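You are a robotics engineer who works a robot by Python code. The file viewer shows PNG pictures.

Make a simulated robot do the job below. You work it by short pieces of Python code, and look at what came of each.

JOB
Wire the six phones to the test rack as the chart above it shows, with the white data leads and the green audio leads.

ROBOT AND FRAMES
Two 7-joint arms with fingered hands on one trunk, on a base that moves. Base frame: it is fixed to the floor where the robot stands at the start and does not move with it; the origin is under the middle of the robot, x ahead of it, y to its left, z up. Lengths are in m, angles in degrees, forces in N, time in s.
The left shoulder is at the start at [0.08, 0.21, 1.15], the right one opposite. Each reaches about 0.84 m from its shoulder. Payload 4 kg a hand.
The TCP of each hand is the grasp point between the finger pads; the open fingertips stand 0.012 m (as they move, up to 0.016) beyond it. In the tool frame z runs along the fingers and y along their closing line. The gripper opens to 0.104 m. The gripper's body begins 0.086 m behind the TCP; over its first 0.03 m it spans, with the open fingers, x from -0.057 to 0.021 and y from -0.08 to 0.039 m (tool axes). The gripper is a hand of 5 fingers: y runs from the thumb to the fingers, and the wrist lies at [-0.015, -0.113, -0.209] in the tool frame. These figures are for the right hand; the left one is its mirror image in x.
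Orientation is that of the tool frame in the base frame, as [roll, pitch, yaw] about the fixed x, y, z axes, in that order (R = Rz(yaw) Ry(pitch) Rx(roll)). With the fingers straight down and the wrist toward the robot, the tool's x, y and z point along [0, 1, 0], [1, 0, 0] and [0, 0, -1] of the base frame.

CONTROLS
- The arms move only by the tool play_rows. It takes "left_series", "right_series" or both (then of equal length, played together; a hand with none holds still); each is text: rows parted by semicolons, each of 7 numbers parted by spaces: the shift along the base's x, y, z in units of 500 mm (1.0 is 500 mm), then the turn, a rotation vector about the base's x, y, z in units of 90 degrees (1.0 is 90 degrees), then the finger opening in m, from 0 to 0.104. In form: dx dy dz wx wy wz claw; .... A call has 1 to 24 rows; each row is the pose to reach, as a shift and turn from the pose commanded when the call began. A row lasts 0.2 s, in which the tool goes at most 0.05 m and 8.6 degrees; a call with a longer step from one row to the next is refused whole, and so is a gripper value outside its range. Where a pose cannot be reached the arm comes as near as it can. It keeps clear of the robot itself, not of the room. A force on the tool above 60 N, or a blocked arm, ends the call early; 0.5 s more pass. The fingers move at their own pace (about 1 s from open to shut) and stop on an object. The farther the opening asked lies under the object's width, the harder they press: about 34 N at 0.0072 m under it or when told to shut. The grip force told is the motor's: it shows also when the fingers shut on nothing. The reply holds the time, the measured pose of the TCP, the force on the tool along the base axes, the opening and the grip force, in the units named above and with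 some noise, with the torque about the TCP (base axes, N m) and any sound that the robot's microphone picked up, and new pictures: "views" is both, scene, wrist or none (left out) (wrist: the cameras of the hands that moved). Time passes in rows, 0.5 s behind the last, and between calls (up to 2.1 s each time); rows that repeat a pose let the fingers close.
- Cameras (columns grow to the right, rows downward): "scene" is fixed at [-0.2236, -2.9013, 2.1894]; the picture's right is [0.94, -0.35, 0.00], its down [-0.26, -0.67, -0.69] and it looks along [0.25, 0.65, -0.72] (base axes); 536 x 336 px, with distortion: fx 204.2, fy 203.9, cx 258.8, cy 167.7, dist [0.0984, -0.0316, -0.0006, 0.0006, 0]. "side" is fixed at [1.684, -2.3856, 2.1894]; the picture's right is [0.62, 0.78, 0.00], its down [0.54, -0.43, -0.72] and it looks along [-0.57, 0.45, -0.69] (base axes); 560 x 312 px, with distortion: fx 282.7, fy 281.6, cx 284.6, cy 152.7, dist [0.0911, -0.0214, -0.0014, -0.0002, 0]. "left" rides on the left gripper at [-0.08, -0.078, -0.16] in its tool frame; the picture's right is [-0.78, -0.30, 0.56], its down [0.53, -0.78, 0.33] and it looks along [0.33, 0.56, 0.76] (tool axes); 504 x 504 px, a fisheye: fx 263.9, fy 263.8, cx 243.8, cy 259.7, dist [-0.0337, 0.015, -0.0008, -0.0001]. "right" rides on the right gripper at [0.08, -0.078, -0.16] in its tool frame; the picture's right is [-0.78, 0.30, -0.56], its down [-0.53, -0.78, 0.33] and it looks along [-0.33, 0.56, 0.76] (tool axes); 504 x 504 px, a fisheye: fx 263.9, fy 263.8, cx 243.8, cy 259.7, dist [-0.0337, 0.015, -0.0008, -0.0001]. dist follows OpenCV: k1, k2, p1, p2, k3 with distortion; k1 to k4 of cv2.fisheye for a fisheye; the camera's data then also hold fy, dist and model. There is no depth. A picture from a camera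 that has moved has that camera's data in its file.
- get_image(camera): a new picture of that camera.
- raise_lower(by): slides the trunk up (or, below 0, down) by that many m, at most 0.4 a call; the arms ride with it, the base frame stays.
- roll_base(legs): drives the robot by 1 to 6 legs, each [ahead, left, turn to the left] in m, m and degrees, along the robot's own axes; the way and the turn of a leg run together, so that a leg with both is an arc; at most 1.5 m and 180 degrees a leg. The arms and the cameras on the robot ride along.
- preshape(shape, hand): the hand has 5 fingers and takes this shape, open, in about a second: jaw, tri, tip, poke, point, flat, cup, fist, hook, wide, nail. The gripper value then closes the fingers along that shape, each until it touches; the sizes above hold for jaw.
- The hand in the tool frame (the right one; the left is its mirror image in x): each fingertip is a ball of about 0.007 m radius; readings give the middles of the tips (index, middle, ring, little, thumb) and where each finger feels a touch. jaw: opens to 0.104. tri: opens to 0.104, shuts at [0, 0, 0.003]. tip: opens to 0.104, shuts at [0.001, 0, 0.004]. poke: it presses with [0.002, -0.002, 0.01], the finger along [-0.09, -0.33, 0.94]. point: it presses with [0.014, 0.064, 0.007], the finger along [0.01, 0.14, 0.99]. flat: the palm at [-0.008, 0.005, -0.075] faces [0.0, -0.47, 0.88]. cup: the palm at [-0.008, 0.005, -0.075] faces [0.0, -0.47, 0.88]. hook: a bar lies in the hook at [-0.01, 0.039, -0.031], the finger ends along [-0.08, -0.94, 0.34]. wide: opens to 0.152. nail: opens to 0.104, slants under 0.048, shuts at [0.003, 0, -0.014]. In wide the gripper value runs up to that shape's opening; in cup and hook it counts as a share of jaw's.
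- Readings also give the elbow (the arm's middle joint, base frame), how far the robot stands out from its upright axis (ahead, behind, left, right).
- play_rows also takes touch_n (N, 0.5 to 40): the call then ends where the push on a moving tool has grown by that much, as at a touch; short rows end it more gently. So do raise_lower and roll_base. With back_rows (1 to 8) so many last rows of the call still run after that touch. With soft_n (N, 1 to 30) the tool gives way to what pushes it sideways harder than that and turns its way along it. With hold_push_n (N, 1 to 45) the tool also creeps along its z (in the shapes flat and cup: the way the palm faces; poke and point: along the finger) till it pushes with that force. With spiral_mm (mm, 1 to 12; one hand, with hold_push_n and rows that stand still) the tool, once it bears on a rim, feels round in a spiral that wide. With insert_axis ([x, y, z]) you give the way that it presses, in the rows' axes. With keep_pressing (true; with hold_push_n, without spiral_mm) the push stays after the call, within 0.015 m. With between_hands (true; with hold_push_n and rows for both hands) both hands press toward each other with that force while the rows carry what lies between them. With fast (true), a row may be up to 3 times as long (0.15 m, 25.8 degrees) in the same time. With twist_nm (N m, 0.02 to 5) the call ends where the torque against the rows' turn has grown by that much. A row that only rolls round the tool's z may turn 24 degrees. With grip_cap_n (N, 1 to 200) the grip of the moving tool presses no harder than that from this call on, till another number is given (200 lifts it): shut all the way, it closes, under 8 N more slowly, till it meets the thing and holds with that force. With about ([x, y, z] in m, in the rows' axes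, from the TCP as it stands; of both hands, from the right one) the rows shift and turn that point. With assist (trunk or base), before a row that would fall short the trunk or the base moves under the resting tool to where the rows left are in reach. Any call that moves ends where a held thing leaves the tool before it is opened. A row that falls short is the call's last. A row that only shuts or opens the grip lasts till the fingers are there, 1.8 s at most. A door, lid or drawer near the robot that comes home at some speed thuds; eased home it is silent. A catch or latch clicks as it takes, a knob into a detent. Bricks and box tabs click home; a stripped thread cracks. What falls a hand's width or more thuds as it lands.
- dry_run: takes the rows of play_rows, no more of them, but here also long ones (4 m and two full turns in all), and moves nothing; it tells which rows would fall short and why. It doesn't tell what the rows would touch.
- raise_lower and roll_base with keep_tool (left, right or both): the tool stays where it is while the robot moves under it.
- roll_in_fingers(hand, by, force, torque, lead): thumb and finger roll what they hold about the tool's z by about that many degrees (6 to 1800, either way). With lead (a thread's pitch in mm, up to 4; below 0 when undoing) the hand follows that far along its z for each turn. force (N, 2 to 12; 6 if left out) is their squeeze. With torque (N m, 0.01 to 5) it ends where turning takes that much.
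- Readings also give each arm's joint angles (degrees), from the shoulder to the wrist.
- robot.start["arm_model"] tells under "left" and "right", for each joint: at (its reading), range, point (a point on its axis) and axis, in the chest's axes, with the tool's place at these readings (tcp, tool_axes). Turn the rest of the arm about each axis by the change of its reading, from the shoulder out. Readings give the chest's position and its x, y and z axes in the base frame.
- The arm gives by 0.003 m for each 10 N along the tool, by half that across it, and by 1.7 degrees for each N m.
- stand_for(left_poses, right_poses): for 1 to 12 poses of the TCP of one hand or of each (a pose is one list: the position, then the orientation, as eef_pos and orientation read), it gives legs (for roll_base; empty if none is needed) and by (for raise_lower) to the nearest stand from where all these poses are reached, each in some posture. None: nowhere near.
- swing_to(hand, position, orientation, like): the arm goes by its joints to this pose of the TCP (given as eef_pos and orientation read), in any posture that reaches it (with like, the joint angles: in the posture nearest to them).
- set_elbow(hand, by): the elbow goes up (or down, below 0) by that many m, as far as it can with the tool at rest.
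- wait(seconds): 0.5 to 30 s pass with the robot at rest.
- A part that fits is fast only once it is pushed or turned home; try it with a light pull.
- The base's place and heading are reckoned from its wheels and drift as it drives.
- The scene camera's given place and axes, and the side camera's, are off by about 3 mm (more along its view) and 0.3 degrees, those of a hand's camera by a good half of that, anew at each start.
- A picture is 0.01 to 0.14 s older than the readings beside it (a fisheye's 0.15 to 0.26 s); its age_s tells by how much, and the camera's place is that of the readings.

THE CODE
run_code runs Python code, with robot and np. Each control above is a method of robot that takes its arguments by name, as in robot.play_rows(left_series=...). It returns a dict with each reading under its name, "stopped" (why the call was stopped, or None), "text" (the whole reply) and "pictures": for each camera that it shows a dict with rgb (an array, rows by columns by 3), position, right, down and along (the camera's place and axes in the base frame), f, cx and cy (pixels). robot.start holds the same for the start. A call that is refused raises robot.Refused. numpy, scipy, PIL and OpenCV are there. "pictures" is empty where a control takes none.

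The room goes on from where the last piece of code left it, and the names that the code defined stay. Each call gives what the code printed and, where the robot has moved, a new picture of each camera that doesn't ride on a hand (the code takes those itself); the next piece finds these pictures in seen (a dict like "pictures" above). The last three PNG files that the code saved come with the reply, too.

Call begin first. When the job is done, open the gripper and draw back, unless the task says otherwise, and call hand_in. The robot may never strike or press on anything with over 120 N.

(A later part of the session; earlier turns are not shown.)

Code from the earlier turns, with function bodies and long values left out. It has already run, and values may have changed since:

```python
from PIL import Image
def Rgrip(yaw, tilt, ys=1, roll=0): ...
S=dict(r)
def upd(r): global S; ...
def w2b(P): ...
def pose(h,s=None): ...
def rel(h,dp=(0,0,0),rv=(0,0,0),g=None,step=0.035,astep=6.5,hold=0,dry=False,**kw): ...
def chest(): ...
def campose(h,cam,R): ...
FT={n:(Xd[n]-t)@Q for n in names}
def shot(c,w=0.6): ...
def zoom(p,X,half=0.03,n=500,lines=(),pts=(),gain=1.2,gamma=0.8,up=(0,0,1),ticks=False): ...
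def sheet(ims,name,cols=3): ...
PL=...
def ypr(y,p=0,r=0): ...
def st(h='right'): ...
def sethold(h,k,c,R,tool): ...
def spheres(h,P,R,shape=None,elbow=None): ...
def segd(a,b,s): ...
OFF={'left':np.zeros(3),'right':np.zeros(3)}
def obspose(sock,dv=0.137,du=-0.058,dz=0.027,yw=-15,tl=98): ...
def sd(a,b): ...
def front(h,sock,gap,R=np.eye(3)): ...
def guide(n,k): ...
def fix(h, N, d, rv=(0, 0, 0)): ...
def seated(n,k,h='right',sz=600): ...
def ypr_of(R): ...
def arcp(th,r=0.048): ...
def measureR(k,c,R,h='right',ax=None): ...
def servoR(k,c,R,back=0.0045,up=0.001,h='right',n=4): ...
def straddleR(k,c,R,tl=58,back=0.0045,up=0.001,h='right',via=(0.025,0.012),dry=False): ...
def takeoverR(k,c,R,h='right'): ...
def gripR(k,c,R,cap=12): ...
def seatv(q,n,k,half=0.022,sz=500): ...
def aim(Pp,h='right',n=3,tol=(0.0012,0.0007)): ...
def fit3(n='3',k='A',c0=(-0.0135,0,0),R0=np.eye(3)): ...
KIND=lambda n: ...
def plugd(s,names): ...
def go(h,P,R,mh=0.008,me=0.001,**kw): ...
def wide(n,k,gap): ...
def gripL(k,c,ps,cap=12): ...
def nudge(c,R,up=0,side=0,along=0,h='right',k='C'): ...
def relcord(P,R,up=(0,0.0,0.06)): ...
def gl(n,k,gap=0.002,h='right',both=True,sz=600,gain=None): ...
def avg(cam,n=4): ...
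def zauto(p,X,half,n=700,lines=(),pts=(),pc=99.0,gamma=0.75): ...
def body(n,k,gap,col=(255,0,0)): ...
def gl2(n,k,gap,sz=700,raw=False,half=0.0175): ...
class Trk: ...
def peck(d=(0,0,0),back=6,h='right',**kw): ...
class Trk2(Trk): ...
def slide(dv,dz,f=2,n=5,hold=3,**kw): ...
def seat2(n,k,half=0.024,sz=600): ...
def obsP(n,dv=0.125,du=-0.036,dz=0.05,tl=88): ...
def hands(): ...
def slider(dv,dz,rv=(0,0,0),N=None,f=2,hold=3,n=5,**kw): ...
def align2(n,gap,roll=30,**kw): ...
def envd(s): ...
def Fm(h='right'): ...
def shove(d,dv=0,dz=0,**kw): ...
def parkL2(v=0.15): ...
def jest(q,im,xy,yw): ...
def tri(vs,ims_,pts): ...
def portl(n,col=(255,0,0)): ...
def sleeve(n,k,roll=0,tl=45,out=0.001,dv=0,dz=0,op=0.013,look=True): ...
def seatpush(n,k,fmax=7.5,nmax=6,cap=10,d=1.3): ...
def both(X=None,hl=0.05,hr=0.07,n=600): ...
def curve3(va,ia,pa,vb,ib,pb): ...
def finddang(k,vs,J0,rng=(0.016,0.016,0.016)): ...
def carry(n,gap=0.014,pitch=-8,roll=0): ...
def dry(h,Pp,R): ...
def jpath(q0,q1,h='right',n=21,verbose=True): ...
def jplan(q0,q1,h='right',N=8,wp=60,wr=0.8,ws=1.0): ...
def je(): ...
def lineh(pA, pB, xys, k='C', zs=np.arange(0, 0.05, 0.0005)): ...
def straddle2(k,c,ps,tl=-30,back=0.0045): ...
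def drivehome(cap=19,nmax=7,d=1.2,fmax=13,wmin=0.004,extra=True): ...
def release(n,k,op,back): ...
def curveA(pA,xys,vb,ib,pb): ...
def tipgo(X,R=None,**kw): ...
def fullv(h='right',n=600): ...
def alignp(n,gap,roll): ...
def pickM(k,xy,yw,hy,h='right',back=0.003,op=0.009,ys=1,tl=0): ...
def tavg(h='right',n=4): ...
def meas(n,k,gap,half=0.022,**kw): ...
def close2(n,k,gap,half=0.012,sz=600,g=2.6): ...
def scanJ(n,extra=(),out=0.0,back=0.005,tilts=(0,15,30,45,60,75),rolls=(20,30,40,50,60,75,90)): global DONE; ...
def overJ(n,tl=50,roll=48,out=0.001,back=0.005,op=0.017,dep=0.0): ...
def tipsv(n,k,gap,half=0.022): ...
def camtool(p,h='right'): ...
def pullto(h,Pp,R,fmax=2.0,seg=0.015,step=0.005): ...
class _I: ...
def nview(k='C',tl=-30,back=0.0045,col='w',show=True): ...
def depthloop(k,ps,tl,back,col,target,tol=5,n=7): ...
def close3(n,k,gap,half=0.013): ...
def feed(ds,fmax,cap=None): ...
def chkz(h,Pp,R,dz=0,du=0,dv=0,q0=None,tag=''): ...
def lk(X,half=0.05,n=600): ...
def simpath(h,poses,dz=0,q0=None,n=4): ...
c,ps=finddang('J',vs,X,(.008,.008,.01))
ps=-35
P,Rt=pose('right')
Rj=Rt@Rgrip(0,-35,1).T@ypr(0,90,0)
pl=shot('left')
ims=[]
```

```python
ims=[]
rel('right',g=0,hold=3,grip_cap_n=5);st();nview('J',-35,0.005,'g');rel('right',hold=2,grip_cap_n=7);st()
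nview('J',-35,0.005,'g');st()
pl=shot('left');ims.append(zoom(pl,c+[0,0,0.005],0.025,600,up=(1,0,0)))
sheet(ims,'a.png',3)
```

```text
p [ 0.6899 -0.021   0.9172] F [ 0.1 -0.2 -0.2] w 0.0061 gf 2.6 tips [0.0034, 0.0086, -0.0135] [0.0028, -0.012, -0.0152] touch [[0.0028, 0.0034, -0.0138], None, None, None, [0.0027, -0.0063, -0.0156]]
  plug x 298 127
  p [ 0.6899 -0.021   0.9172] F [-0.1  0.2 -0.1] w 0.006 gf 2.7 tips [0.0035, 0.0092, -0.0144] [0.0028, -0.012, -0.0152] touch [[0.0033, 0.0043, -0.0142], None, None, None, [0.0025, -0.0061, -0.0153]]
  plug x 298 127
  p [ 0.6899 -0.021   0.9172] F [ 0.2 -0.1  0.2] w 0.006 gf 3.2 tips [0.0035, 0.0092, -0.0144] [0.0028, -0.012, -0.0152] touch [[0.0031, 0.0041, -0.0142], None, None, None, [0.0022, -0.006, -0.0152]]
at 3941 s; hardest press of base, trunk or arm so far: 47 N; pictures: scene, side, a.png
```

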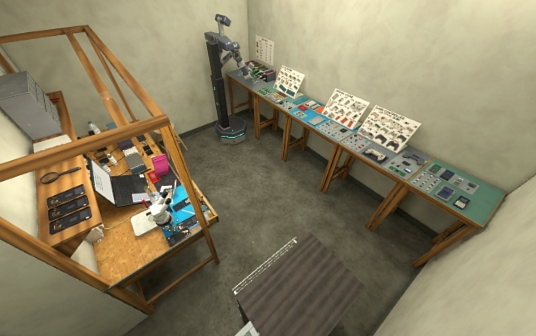

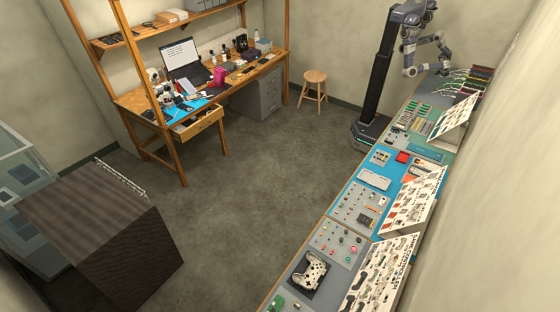

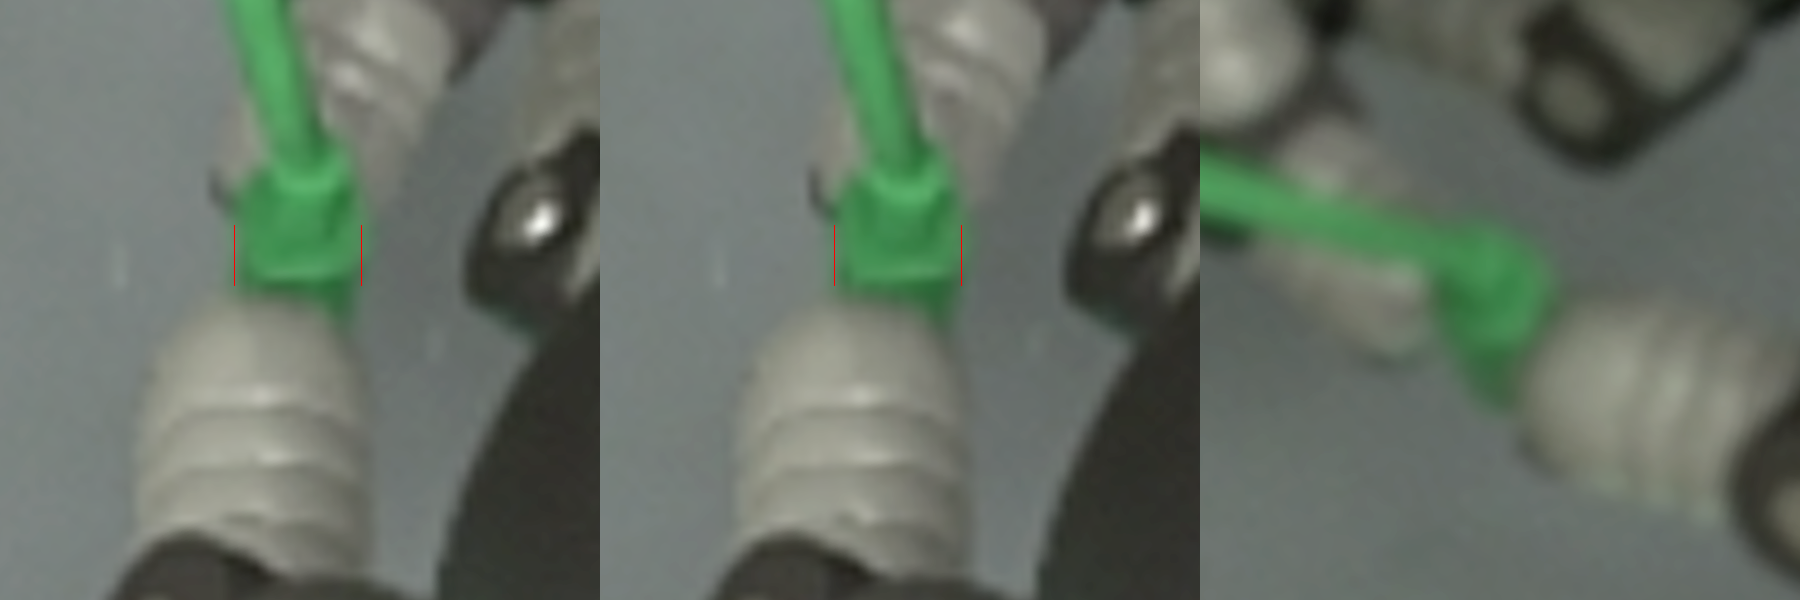

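```python
ims=[]
r=rel('right',g=0,hold=4,grip_cap_n=8);st();print(r['text'][:1200])
nview('J',-35,0.005,'g');st()
sheet(ims,'a.png',3)
```

```text
p [ 0.6899 -0.021   0.9172] F [ 0.3  0.3 -0.1] w 0.006 gf 3.9 tips [0.0035, 0.0092, -0.0144] [0.0017, -0.0119, -0.0149] touch [[0.002, 0.0036, -0.0139], None, None, None, [0.0015, -0.0055, -0.0146]]
clock: 3942.3
left_eef_pos: [0.6561, 0.221, 1.003]
left_orientation: [179.8, -0.2, 118.7]
left_contact_force: [0.5, -0.3, 0.3]
left_mean force: [0.23, -0.13, -0.17]
left_torque: [-0.02, 0.05, -0.04]
left_grip_width: 0.0
left_grasp_force: 6.6
left_shape: nail
left_fingertips: [[-0.0049, 0.0052, -0.0132], [0.0087, -0.0018, -0.0591], [0.0248, -0.0036, -0.0656], [0.0371, -0.005, -0.0704], [-0.0033, -0.0086, -0.015]]
left_joint angles: [14.1, -12.7, -30.9, 133.0, -22.8, -87.5, 21.3]
left_elbow: [0.3012, 0.1604, 1.0366]
right_eef_pos: [0.6718, 0.1651, 0.9164]
right_orientation: [-179.8, -34.4, 161.7]
right_contact_force: [-0.1, 0.8, -0.3]
right_mean force: [0.21, 0.35, -0.06]
right_torque: [-0.01, -0.01, -0.01]
right_grip_width: 0.006
right_grasp_force: 3.9
right_shape: nail
right_fingertips: [[0.0035, 0.0092, -0.0144], [-0.0083, -0.0042, -0.0535], [-0.0251, -0.0059, -0.0611], [-0.0364, -0.0064, -0.0662], [0.0017, -0.0119, -0.0149]]
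right_touch: [[0.002, 0.0036, -0.0139], -, -, -, [0.0015, -0.0055, -0.0146]]
right_joint angles: [23.8, 28.4, -71.4, 81.2, 66.6, -60.1, -9.6]
right_elbow: [0.622, -0.2504, 1.0595]
right joints allow a turn about the tool's z of: [180.0, -100.0]
trunk travel l
  plug x 302 133
  p [ 0.6899 -0.021   0.9172] F [0.3 0.1 0.1] w 0.006 gf 3.7 tips [0.0035, 0.0092, -0.0144] [0.0017, -0.0119, -0.0149] touch [[0.0015, 0.0041, -0.0135], None, None, None, [0.0016, -0.0061, -0.0152]]
at 3943 s; hardest press of base, trunk or arm so far: 47 N; pictures: scene, side, a.png
```

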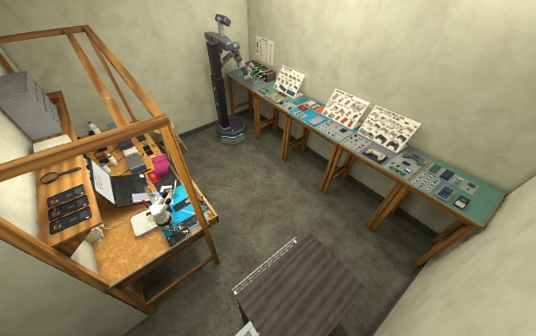

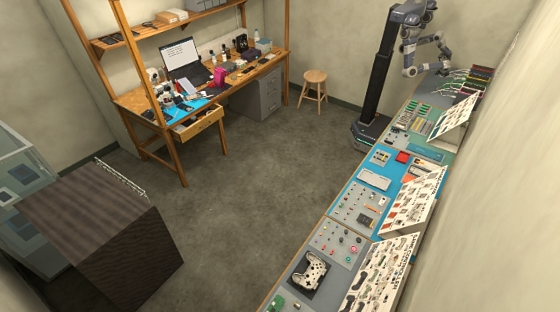

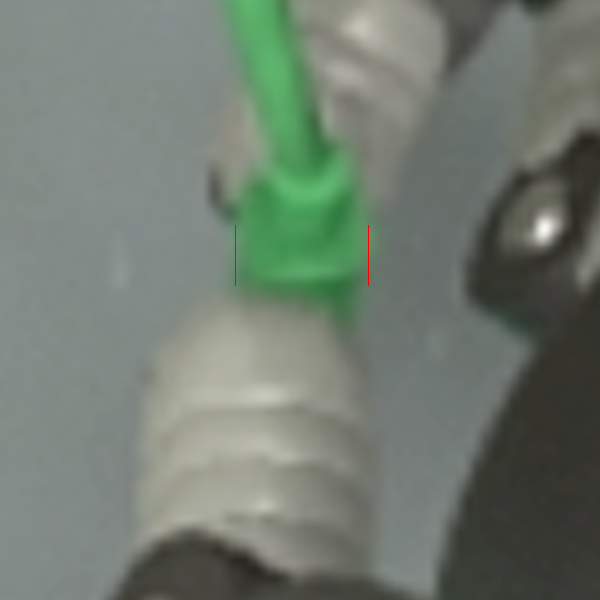

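```python
ims=[]
for i in range(4):
    r=rel('right',g=0,hold=8,grip_cap_n=7);st()
nview('J',-35,0.005,'g');st()
sheet(ims,'a.png',3)
```

```text
p [ 0.6899 -0.021   0.9172] F [-0.1  0.   0.2] w 0.006 gf 3.4 tips [0.0035, 0.0092, -0.0144] [0.0017, -0.0119, -0.0149] touch [[0.0021, 0.0041, -0.0132], None, None, None, [0.0023, -0.0063, -0.0149]]
  p [ 0.6899 -0.021   0.9172] F [-0.2 -0.1  0. ] w 0.006 gf 3.5 tips [0.0035, 0.0092, -0.0144] [0.0017, -0.0119, -0.0149] touch [[0.002, 0.0041, -0.0149], None, None, None, [0.0016, -0.0055, -0.0157]]
  p [ 0.6899 -0.021   0.9172] F [ 0.1  0.1 -0.2] w 0.006 gf 3.3 tips [0.0035, 0.0092, -0.0144] [0.0017, -0.0119, -0.0149] touch [[0.0017, 0.0036, -0.0145], None, None, None, [0.0021, -0.0061, -0.0154]]
  p [ 0.6899 -0.021   0.9172] F [0.  0.  0.1] w 0.006 gf 2.8 tips [0.0035, 0.0092, -0.0144] [0.0017, -0.0119, -0.0149] touch [[0.0017, 0.0039, -0.014], None, None, None, [0.0024, -0.0062, -0.0154]]
  plug x 303 133
  p [ 0.6899 -0.021   0.9172] F [-0.  -0.2 -0.1] w 0.006 gf 3.2 tips [0.0035, 0.0092, -0.0144] [0.0017, -0.0119, -0.0149] touch [[0.0013, 0.0041, -0.0143], None, None, None, [0.0018, -0.0054, -0.015]]
at 3951 s; hardest press of base, trunk or arm so far: 47 N; pictures: scene, side, a.png
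```

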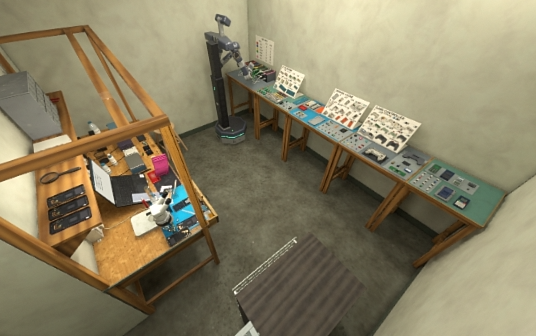

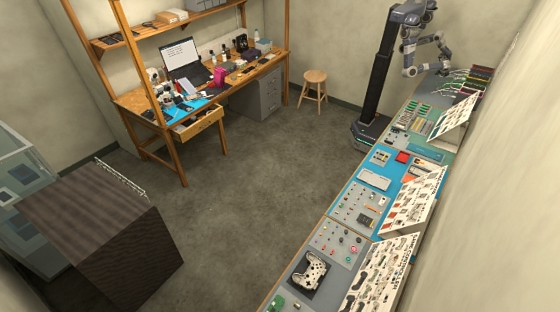

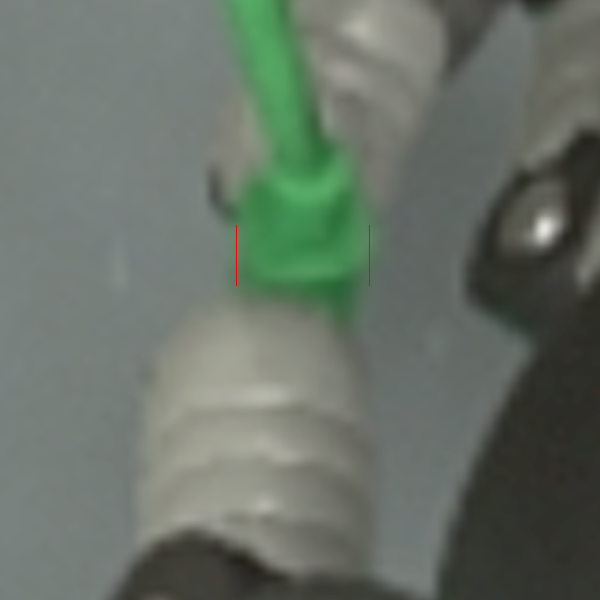

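```python
ims=[]
rel('right',g=0.028,hold=5,grip_cap_n=12);st()
rel('right',g=0.0135,hold=4);st()
print(depthloop('J',ps,-35,0.005,'g',291,tol=4))
rel('right',g=0,hold=3,grip_cap_n=5);st();nview('J',-35,0.005,'g');st()
sheet(ims,'a.png',3)
```

```text
p [ 0.6899 -0.021   0.9172] F [-0.1 -0.1  0.1] w 0.0267 gf 0.0 tips [0.0026, 0.0212, -0.0135] [0.0012, -0.0215, -0.0147] touch None
  p [ 0.6899 -0.021   0.9172] F [ 0.1 -0.1 -0.3] w 0.0128 gf 0.0 tips [0.0027, 0.014, -0.0144] [0.0029, -0.0143, -0.0152] touch None
  plug x 289 127
True
  p [ 0.6899 -0.021   0.9172] F [ 0.  -0.1 -0. ] w 0.0055 gf 5.0 tips [0.004, 0.0089, -0.0145] [0.0031, -0.0109, -0.0147] touch [[0.0021, 0.0033, -0.0137], None, None, None, [0.0012, -0.005, -0.0151]]
  plug x 307 125
  p [ 0.6899 -0.021   0.9172] F [-0.4  0.1 -0.3] w 0.0052 gf 5.6 tips [0.0044, 0.0091, -0.0127] [0.0031, -0.0109, -0.0147] touch [[0.0022, 0.0037, -0.0142], None, None, None, [0.002, -0.0045, -0.0149]]
at 3958 s; hardest press of base, trunk or arm so far: 47 N; pictures: scene, side, a.png
```

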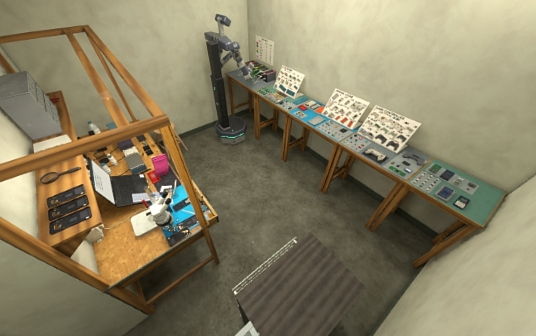

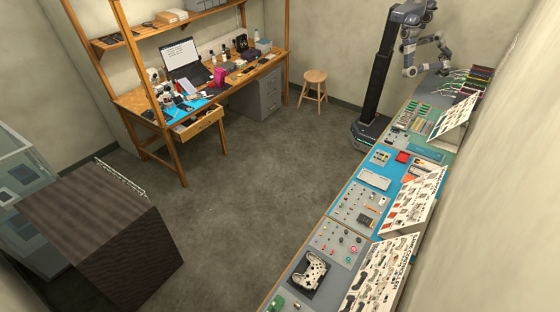

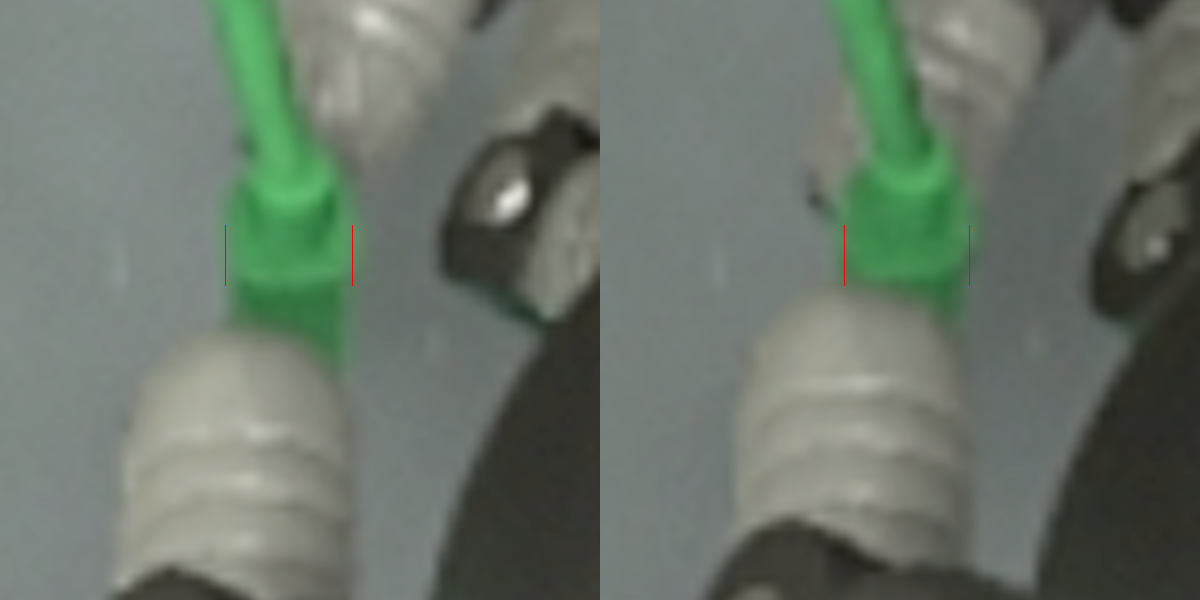

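```python
ims=[]
rel('right',hold=3,grip_cap_n=7);st();nview('J',-35,0.005,'g');upd(robot.wait(seconds=2));nview('J',-35,0.005,'g');st()
sheet(ims,'a.png',3)
```

```text
p [ 0.6899 -0.021   0.9172] F [ 0.2 -0.1 -0.3] w 0.0044 gf 6.6 tips [0.0044, 0.0091, -0.0127] [0.0021, -0.0115, -0.0154] touch [[0.0013, 0.0036, -0.0134], None, None, None, [0.0021, -0.0039, -0.0138]]
  plug x 308 127
  plug x 299 125
  p [ 0.6899 -0.021   0.9171] F [-0.2  0.3  0.1] w 0.0044 gf 7.2 tips [0.0045, 0.0079, -0.0132] [0.0037, -0.0108, -0.0149] touch [[0.0032, 0.0041, -0.013], None, None, None, [0.0021, -0.0049, -0.0142]]
at 3962 s; hardest press of base, trunk or arm so far: 47 N; pictures: scene, side, a.png
```

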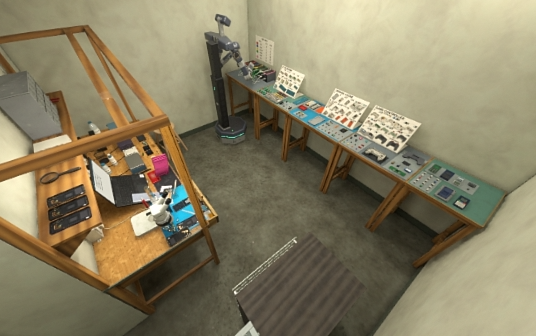

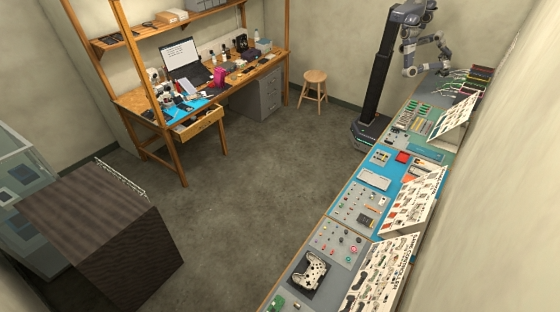

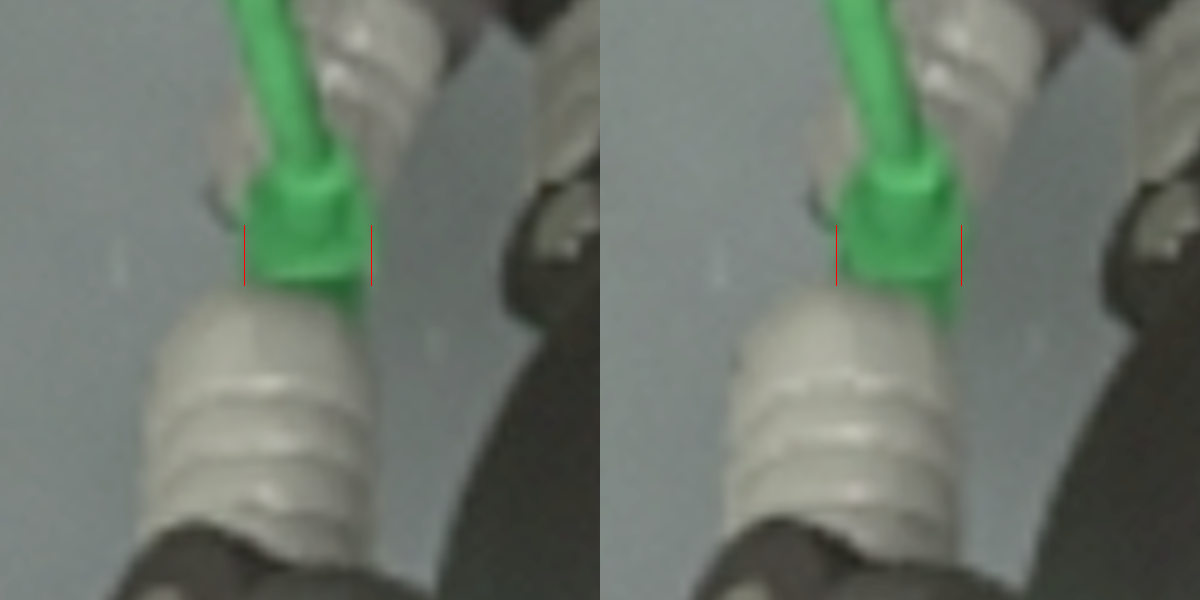

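```python
ims=[]
P,Rt=pose('right');Rj=Rt@Rgrip(0,-35,1).T@ypr(0,90,0)
sethold('right','J',P+Rt@[0.003,-0.0012,-0.0138]+Rj[:,0]*0.005,Rj,(P,Rt))
rel('left',g=0.05,hold=3);st('left')
Pl_,Rl_=pose('left');go('left',Pl_+[0.005,0.01,0.045],Rl_,step=0.015);st('left');st()
pl=shot('left',0.6);pr=shot('right',0.5)
ims.append(Image.fromarray(pl['rgb']).resize((700,700),Image.LANCZOS));ims.append(Image.fromarray(pr['rgb']).resize((700,700),Image.LANCZOS))
sheet(ims,'a.png',2)
q=simpath('left',[([0.73,0.10,1.05],Rgrip(90,10,-1)),([0.77,0.14,1.06],Rgrip(60,25,-1)),([0.83,0.15,1.08],Rgrip(30,45,-1)),([0.90,0.15,1.11],Rgrip(0,75,-1))])
```

```text
p [0.6909 0.0371 1.0039] F [ 0.   0.1 -0.1] w 0.0503 gf 0.1 tips [-0.0014, 0.0318, -0.012] [-0.0006, -0.0334, -0.0133] touch None
  p [0.6943 0.0454 1.0488] F [0.2 0.5 0.3] w 0.0503 gf 0.1 tips [-0.0014, 0.0318, -0.012] [-0.0006, -0.0334, -0.0133] touch None
  p [ 0.6901 -0.0208  0.917 ] F [-0.1 -0.2  0.4] w 0.0044 gf 6.5 tips [0.0045, 0.0079, -0.0132] [0.0025, -0.0114, -0.0145] touch [[0.0026, 0.0042, -0.0124], None, None, None, [0.0026, -0.0054, -0.014]]
[0.73 0.1  1.05] e 0.0 m 12 [  16.    6.  -18.  131.   -9. -100.   -3.] elb [0.43 0.1  1.03] {}
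[0.77 0.14 1.06] e 0.0 m 17 [ 26.   9. -14. 127.   9. -92. -44.] elb [0.44 0.11 1.03] {}
[0.83 0.15 1.08] e 0.0 m 21 [ 44.  12. -24. 119.  32. -80. -83.] elb [0.44 0.13 1.03] {}
[0.9  0.15 1.11] e 0.0 m 31 [  58.   19.  -32.   98.   77.  -69. -139.] elb [0.45 0.17 1.04] {}
at 3966 s; hardest press of base, trunk or arm so far: 47 N; pictures: scene, side, a.png
```

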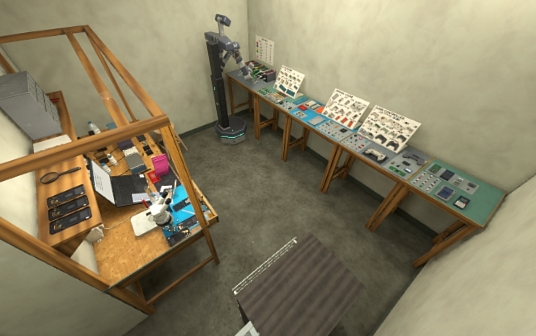

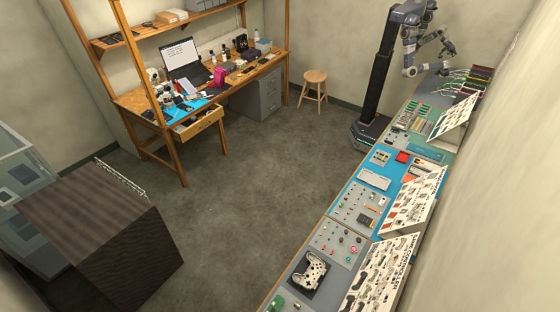

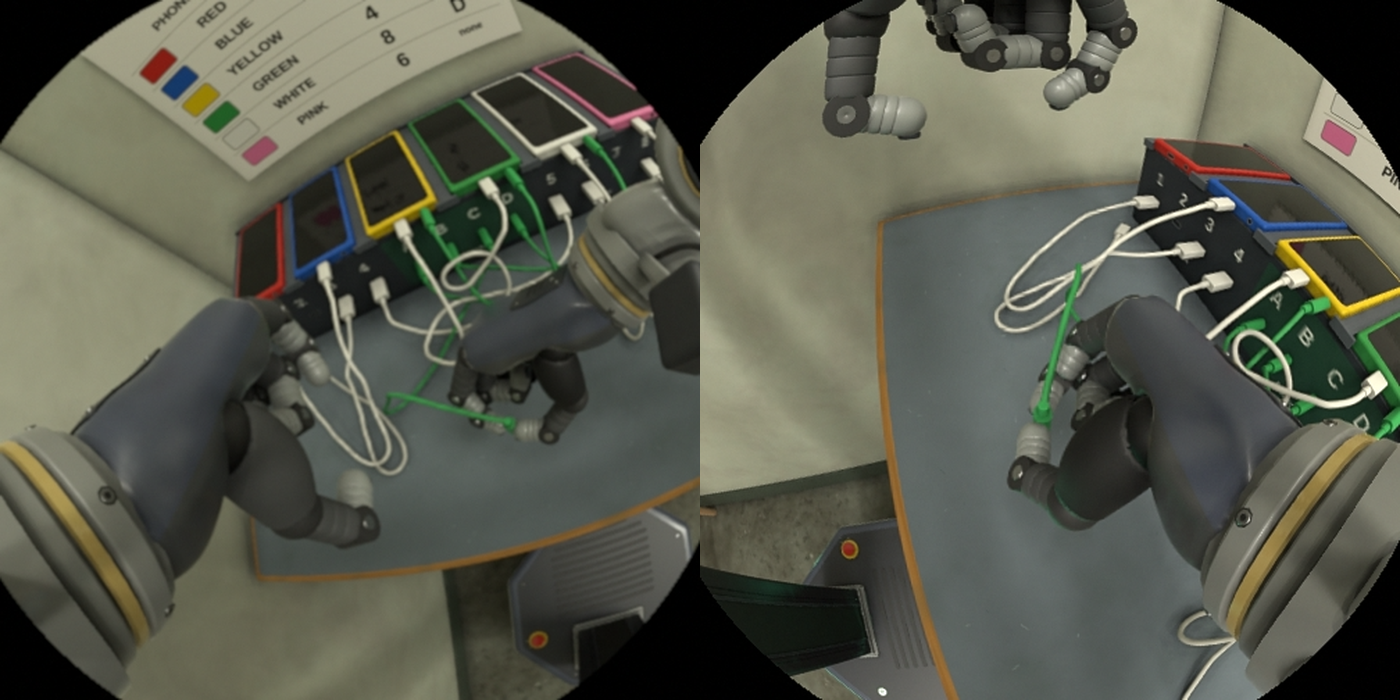

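```python
for P,R in [([0.73,0.10,1.05],Rgrip(90,10,-1)),([0.77,0.14,1.06],Rgrip(60,25,-1)),([0.83,0.15,1.08],Rgrip(30,45,-1)),([0.90,0.15,1.11],Rgrip(0,75,-1))]:
    go('left',np.array(P),R,g=0.02)
rel('right',[0,0,0.04],step=0.015);st()
r=upd(robot.raise_lower(by=-0.11,keep_tool='both'));print(r['stopped'],chest()[0],w2b(S['left_elbow']).round(2),pose('left')[0],pose('right')[0]);st()
n='blueJ'
Pl,Rl=obspose(n,dv=0.125,du=-0.04,dz=0.058,yw=-15,tl=88)
go('left',Pl+[0.0,0.02,0.025],Rl);print(w2b(S['left_elbow']).round(2),S['left_joint angles'])
P1,R1=front('right',n,0.09,ypr(0,50,0));P2,R2=front('right',n,0.045,ypr(0,5,22));P3,R3=front('right',n,0.018,ypr(0,0,48));P4,R4=front('right',n,-0.013,ypr(0,0,48))
print(S['right_joint angles'])
q=simpath('right',[(pose('right')[0]+[0,0,0.03],pose('right')[1]),(P1+[0,0,0.03],R1),(P2+[0,0,0.012],R2),(P3,R3),(P4,R4)],n=6)
print(sd(spheres('right',P4,R4),spheres('left',Pl,Rl)))
```

```text
p [ 0.6905 -0.0209  0.9574] F [1.1 0.2 0.9] w 0.0044 gf 6.5 tips [0.0045, 0.0079, -0.0132] [0.0025, -0.0114, -0.0145] touch [[0.0022, 0.0037, -0.0127], None, None, None, [0.0018, -0.0053, -0.014]]
None [ 0.3344 -0.1175  1.2168] [0.51 0.19 0.95] [0.9004 0.1497 1.1109] [ 0.6911 -0.0204  0.958 ]
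  p [ 0.6911 -0.0204  0.958 ] F [-0.1 -0.3  0.1] w 0.0044 gf 7.5 tips [0.0045, 0.0079, -0.0132] [0.0025, -0.0114, -0.0145] touch [[0.0016, 0.0035, -0.0127], None, None, None, [0.0025, -0.0048, -0.0137]]
[0.58 0.2  0.99] [32.8, 44.2, -14.1, 74.0, 89.4, -71.4, -150.0]
[19.5, 42.9, -64.1, 97.7, 69.9, -72.9, 13.2]
[ 0.69  -0.021  0.988] e 0.0 m 47 [ 23.  57. -73.  98.  81. -65.  19.] elb [ 0.62 -0.45  1.05] {}
[0.793 0.073 0.982] e 0.0 m 48 [ -8.  72. -66.  66.  74. -67. -26.] elb [ 0.69 -0.31  1.12] {}
[0.845 0.075 0.968] e 0.0 m 53 [ -3.  36. -59.  87.   4. -33. -19.] elb [ 0.58 -0.34  0.97] {}
[0.872 0.077 0.959] e 0.0 m 61 [-14.  23. -36.  73.  -4.   7. -17.] elb [ 0.51 -0.32  0.93] {'plugs': 0.017}
[0.903 0.077 0.959] e 0.0 m 65 [-13.  28. -37.  67.  -3.   9. -13.] elb [ 0.53 -0.32  0.95] {'rack': 0.006, 'plugs': 0.004}
0.05872341601937406
at 3982 s; hardest press of base, trunk or arm so far: 47 N; pictures: scene, side
```

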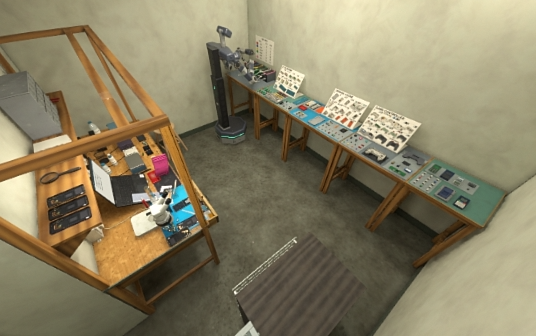

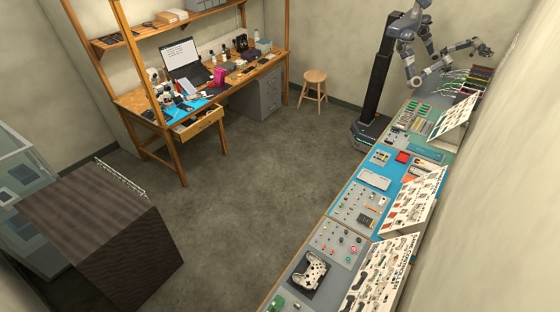

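```python
def boxd_(s,lo,hi): 
    d=np.linalg.norm(np.maximum(0,np.maximum(np.array(lo)-s[:,:3],s[:,:3]-np.array(hi))),axis=1)-s[:,3];i=d.argmin();return round(float(d[i]),4),int(i)
yc=[np.array([0.878,0.0045,0.962]),np.array([0.85,0.003,0.953]),np.array([0.81,0.0,0.92])]
for roll in (30,36,42,48,54):
    P4,R4=front('right',n,-0.013,ypr(0,0,roll));s=spheres('right',P4+OFF['right'],R4)
    print(roll,'blueC',boxd_(s,FT['blueC']+[-0.028,-0.006,-0.003],FT['blueC']+[0,0.006,0.003]),'yellowC',boxd_(s,FT['yellowC']+[-0.028,-0.006,-0.003],FT['yellowC']+[0,0.006,0.003]),'cord',round(min(segd(yc[0],yc[1],s),segd(yc[1],yc[2],s)),4),'rack',boxd_(s,[0.906,-0.338,0.8],[1.1,0.245,0.970]))
```

```text
30 blueC (-0.0009, 1) yellowC (0.0135, 22) cord 0.0046 rack (0.0064, 15)
36 blueC (0.0012, 1) yellowC (0.0143, 25) cord 0.0029 rack (0.0064, 15)
42 blueC (0.0032, 1) yellowC (0.0149, 25) cord 0.0028 rack (0.0064, 15)
48 blueC (0.0047, 0) yellowC (0.0165, 25) cord 0.0022 rack (0.0064, 15)
54 blueC (0.006, 0) yellowC (0.019, 25) cord 0.0011 rack (0.0064, 15)
at 3982 s; hardest press of base, trunk or arm so far: 47 N; pictures: none, as the robot has not moved
```

```python
ims=[]
P,R=pose('right');go('right',P+[0,0,0.025],R,step=0.015);st()
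go('right',P1+[0,0,0.03],R1,step=0.012,astep=5);st()
go('right',P2+[0,0,0.012],R2,step=0.010,astep=5);st()
pl=shot('left');pr=shot('right')
ims.append(Image.fromarray(pl['rgb']).resize((700,700),Image.LANCZOS));ims.append(Image.fromarray(pr['rgb']).resize((700,700),Image.LANCZOS))
sheet(ims,'a.png',2)
```

```text
p [ 0.6903 -0.0204  0.9818] F [-0.4 -0.3  1. ] w 0.0044 gf 7.3 tips [0.0045, 0.0079, -0.0132] [0.0025, -0.0114, -0.0145] touch [[0.0018, 0.0028, -0.0127], None, None, None, [0.0026, -0.0052, -0.0142]]
  p [0.7928 0.0713 0.983 ] F [-0.3  1.  -0.4] w 0.0044 gf 6.4 tips [0.0045, 0.0079, -0.0132] [0.0025, -0.0114, -0.0145] touch [[0.0019, 0.0045, -0.0132], None, None, None, [0.0007, -0.0057, -0.0135]]
  p [0.8465 0.0751 0.9677] F [ 0.4 -0.  -0.5] w 0.0044 gf 6.9 tips [0.0045, 0.0079, -0.0132] [0.0025, -0.0114, -0.0145] touch [[0.0025, 0.0042, -0.0132], None, None, None, [0.0021, -0.005, -0.0139]]
at 3990 s; hardest press of base, trunk or arm so far: 47 N; pictures: scene, side, a.png
```

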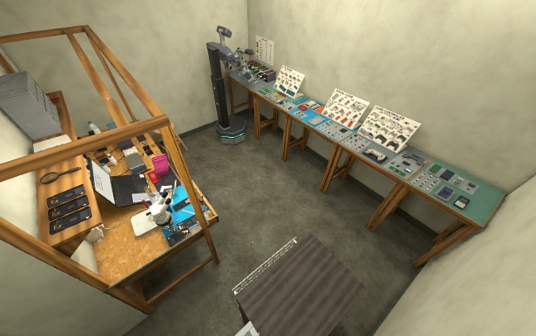

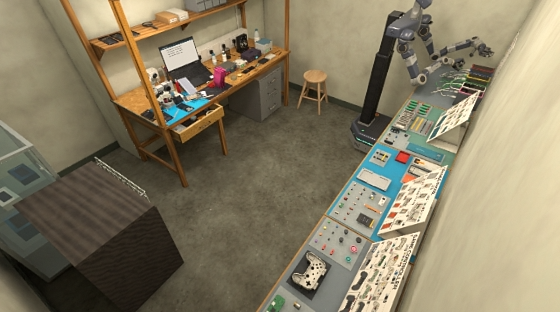

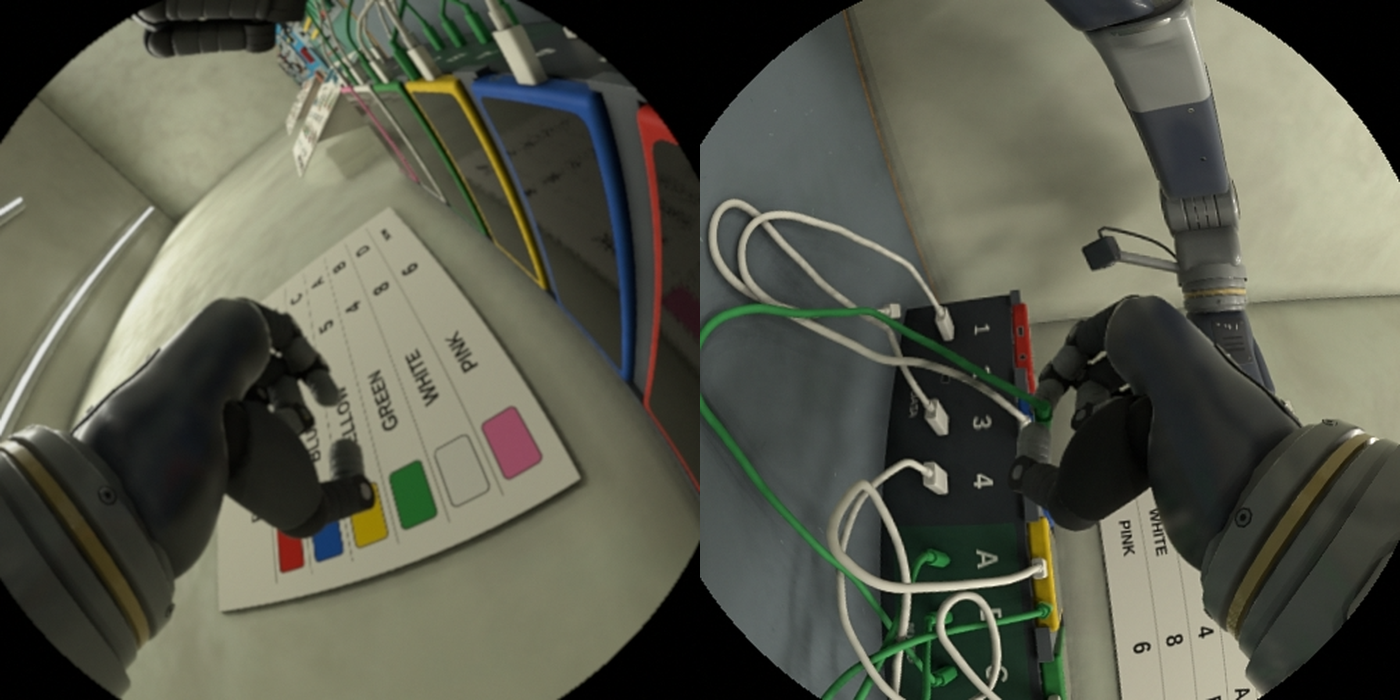

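```python
ims=[]
P3,R3=front('right',n,0.016,ypr(0,0,47))
go('right',P3,R3,step=0.008,astep=4,hold=1);st()
Pl,Rl=obspose(n,dv=0.125,du=-0.04,dz=0.062,yw=-17,tl=86)
go('left',Pl,Rl,hold=1);print(w2b(S['left_elbow']).round(2))
gl2(n,'J',0.016,sz=600,half=0.028,raw=True)
sheet(ims,'a.png',2);print(FT[n],PL['J'])
```

```text
clear right {'plugs': 0.015}
  p [0.8737 0.077  0.9602] F [ 0.1 -0.1 -0.6] w 0.0043 gf 7.0 tips [0.0045, 0.0079, -0.0132] [0.0025, -0.0114, -0.0145] touch [[0.0027, 0.0036, -0.0127], None, None, None, [0.0025, -0.0051, -0.0146]]
[0.58 0.18 0.98]
  reg True True
  p [0.8737 0.0768 0.9602] F [ 0.3  0.4 -0.1] w 0.0043 gf 7.3 tips [0.0045, 0.0079, -0.0132] [0.0025, -0.0114, -0.0145] touch [[0.003, 0.0034, -0.0131], None, None, None, [0.0024, -0.0047, -0.0135]]
[0.9078 0.0728 0.9617] {'L': np.float64(0.023796607248464503), 'W': np.float64(0.009047727614082951), 'H': np.float64(0.009047727614082951), 'l': np.float64(0.013730628528830845), 'w': np.float64(0.0035697686858867754), 'h': np.float64(0.0035697686858867754), 'sr': np.float64(0.002537833618061808)}
at 3995 s; hardest press of base, trunk or arm so far: 47 N; pictures: scene, side, a.png
```

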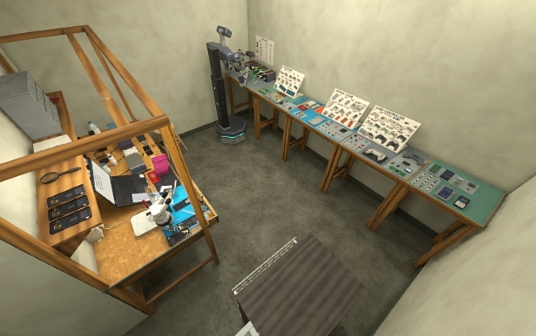

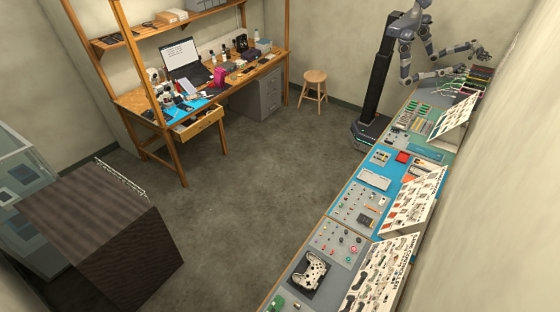

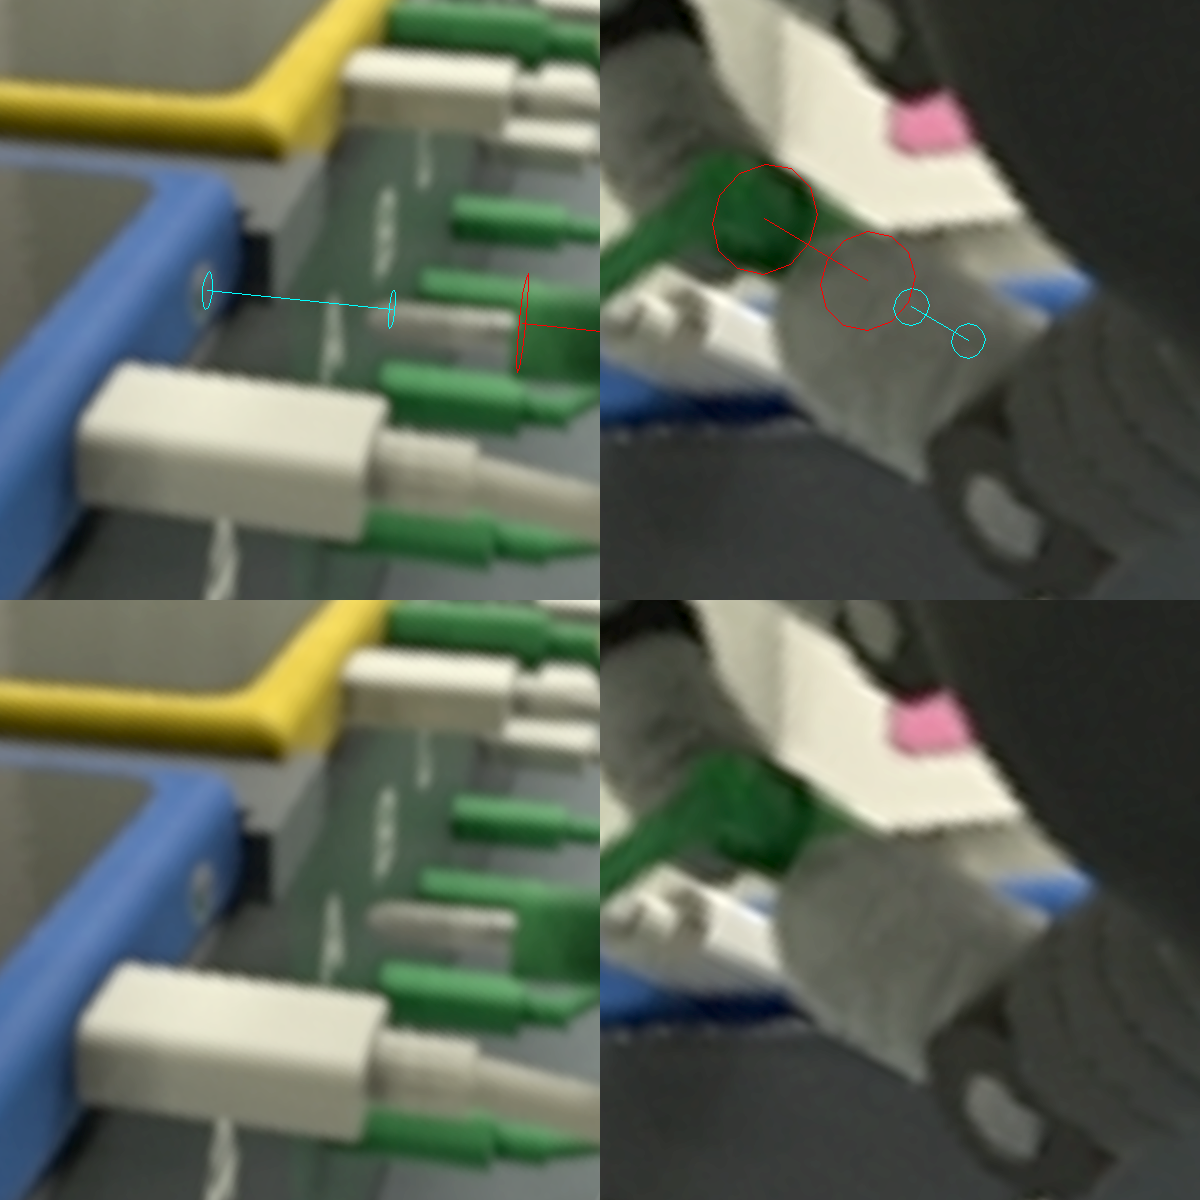

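```python
ims=[]
rel('right',[0.012,-0.0006,0.0006],step=0.004,hold=2)
close3(n,'J',0.003)
Rs=Rgrip(-15,58,-1);Ps=campose('left',FT[n]+[-0.028,0.07,0.115],Rs)
simpath('left',[(Ps,Rs)],n=8)
```

```text
reg True True
  p [0.8854 0.0771 0.9599] F [-0.3  0.  -0.3] w 0.0043 gf 6.8 tips [0.0045, 0.0079, -0.0132] [0.0025, -0.0114, -0.0145] touch [[0.0024, 0.0039, -0.013], None, None, None, [0.0018, -0.0047, -0.0139]]
[1.032 0.021 1.06 ] e 0.0 m 26 [  32.   61.  -42.   64.   86.  -66. -118.] elb [0.63 0.23 1.06] {'wall': 0.025}
at 3997 s; hardest press of base, trunk or arm so far: 47 N; pictures: scene, side, a.png
```

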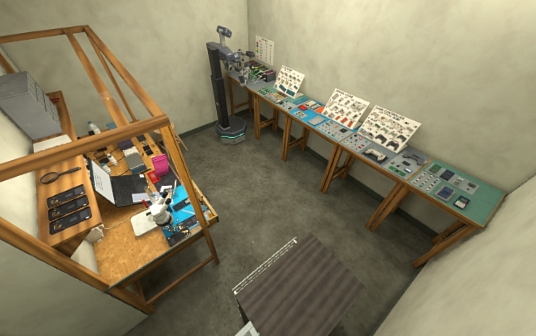

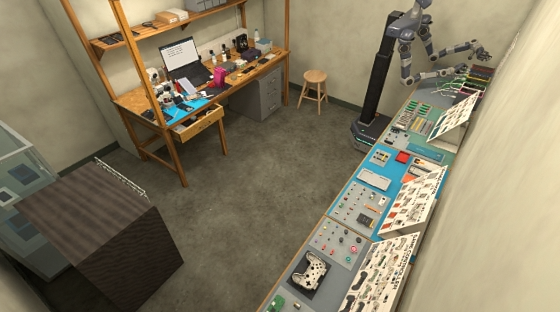

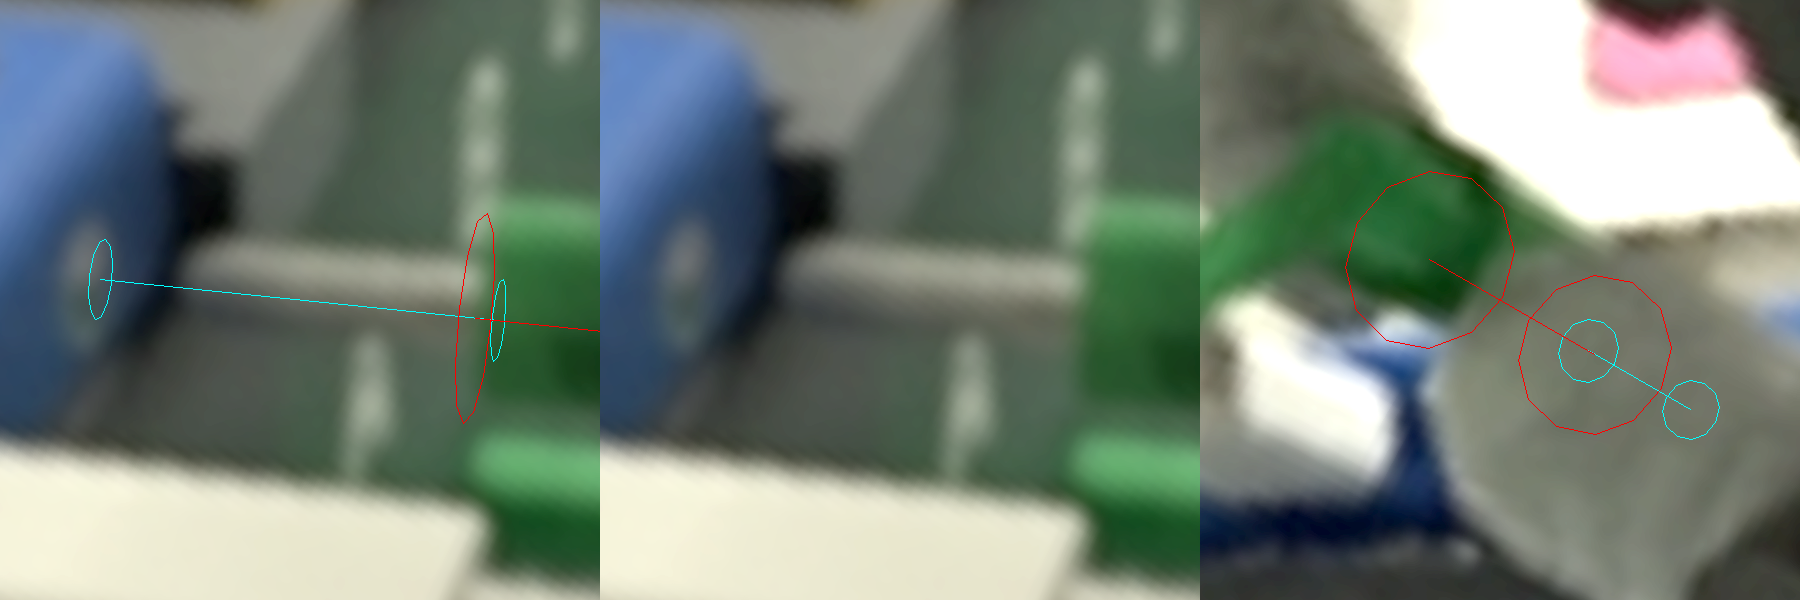

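```python
ims=[]
fix('right',FT[n]+[-0.0035,0,0],(1.8,0,-0.5),(0,-1.2,0))
close3(n,'J',0.0017)
go('left',Ps,Rs,hold=1);print(w2b(S['left_elbow']).round(2),hands())
q=avg('left',4);L=guide(n,'J')+body(n,'J',0.0017)
ims.append(zauto(q,FT[n]+[-0.009,0,0],0.013,600,lines=L,pc=95));ims.append(zauto(q,FT[n]+[-0.009,0,0],0.013,600,pc=95));print(q['ok'])
sheet(ims,'a.png',3)
```

```text
reg True True
  p [0.8867 0.0768 0.9607] F [-0.   0.3  0.1] w 0.0043 gf 7.9 tips [0.0045, 0.0079, -0.0132] [0.0025, -0.0114, -0.0145] touch [[0.0027, 0.0035, -0.013], None, None, None, [0.0022, -0.005, -0.0142]]
[0.63 0.19 1.04] 0.064
True
at 4003 s; hardest press of base, trunk or arm so far: 47 N; pictures: scene, side, a.png
```

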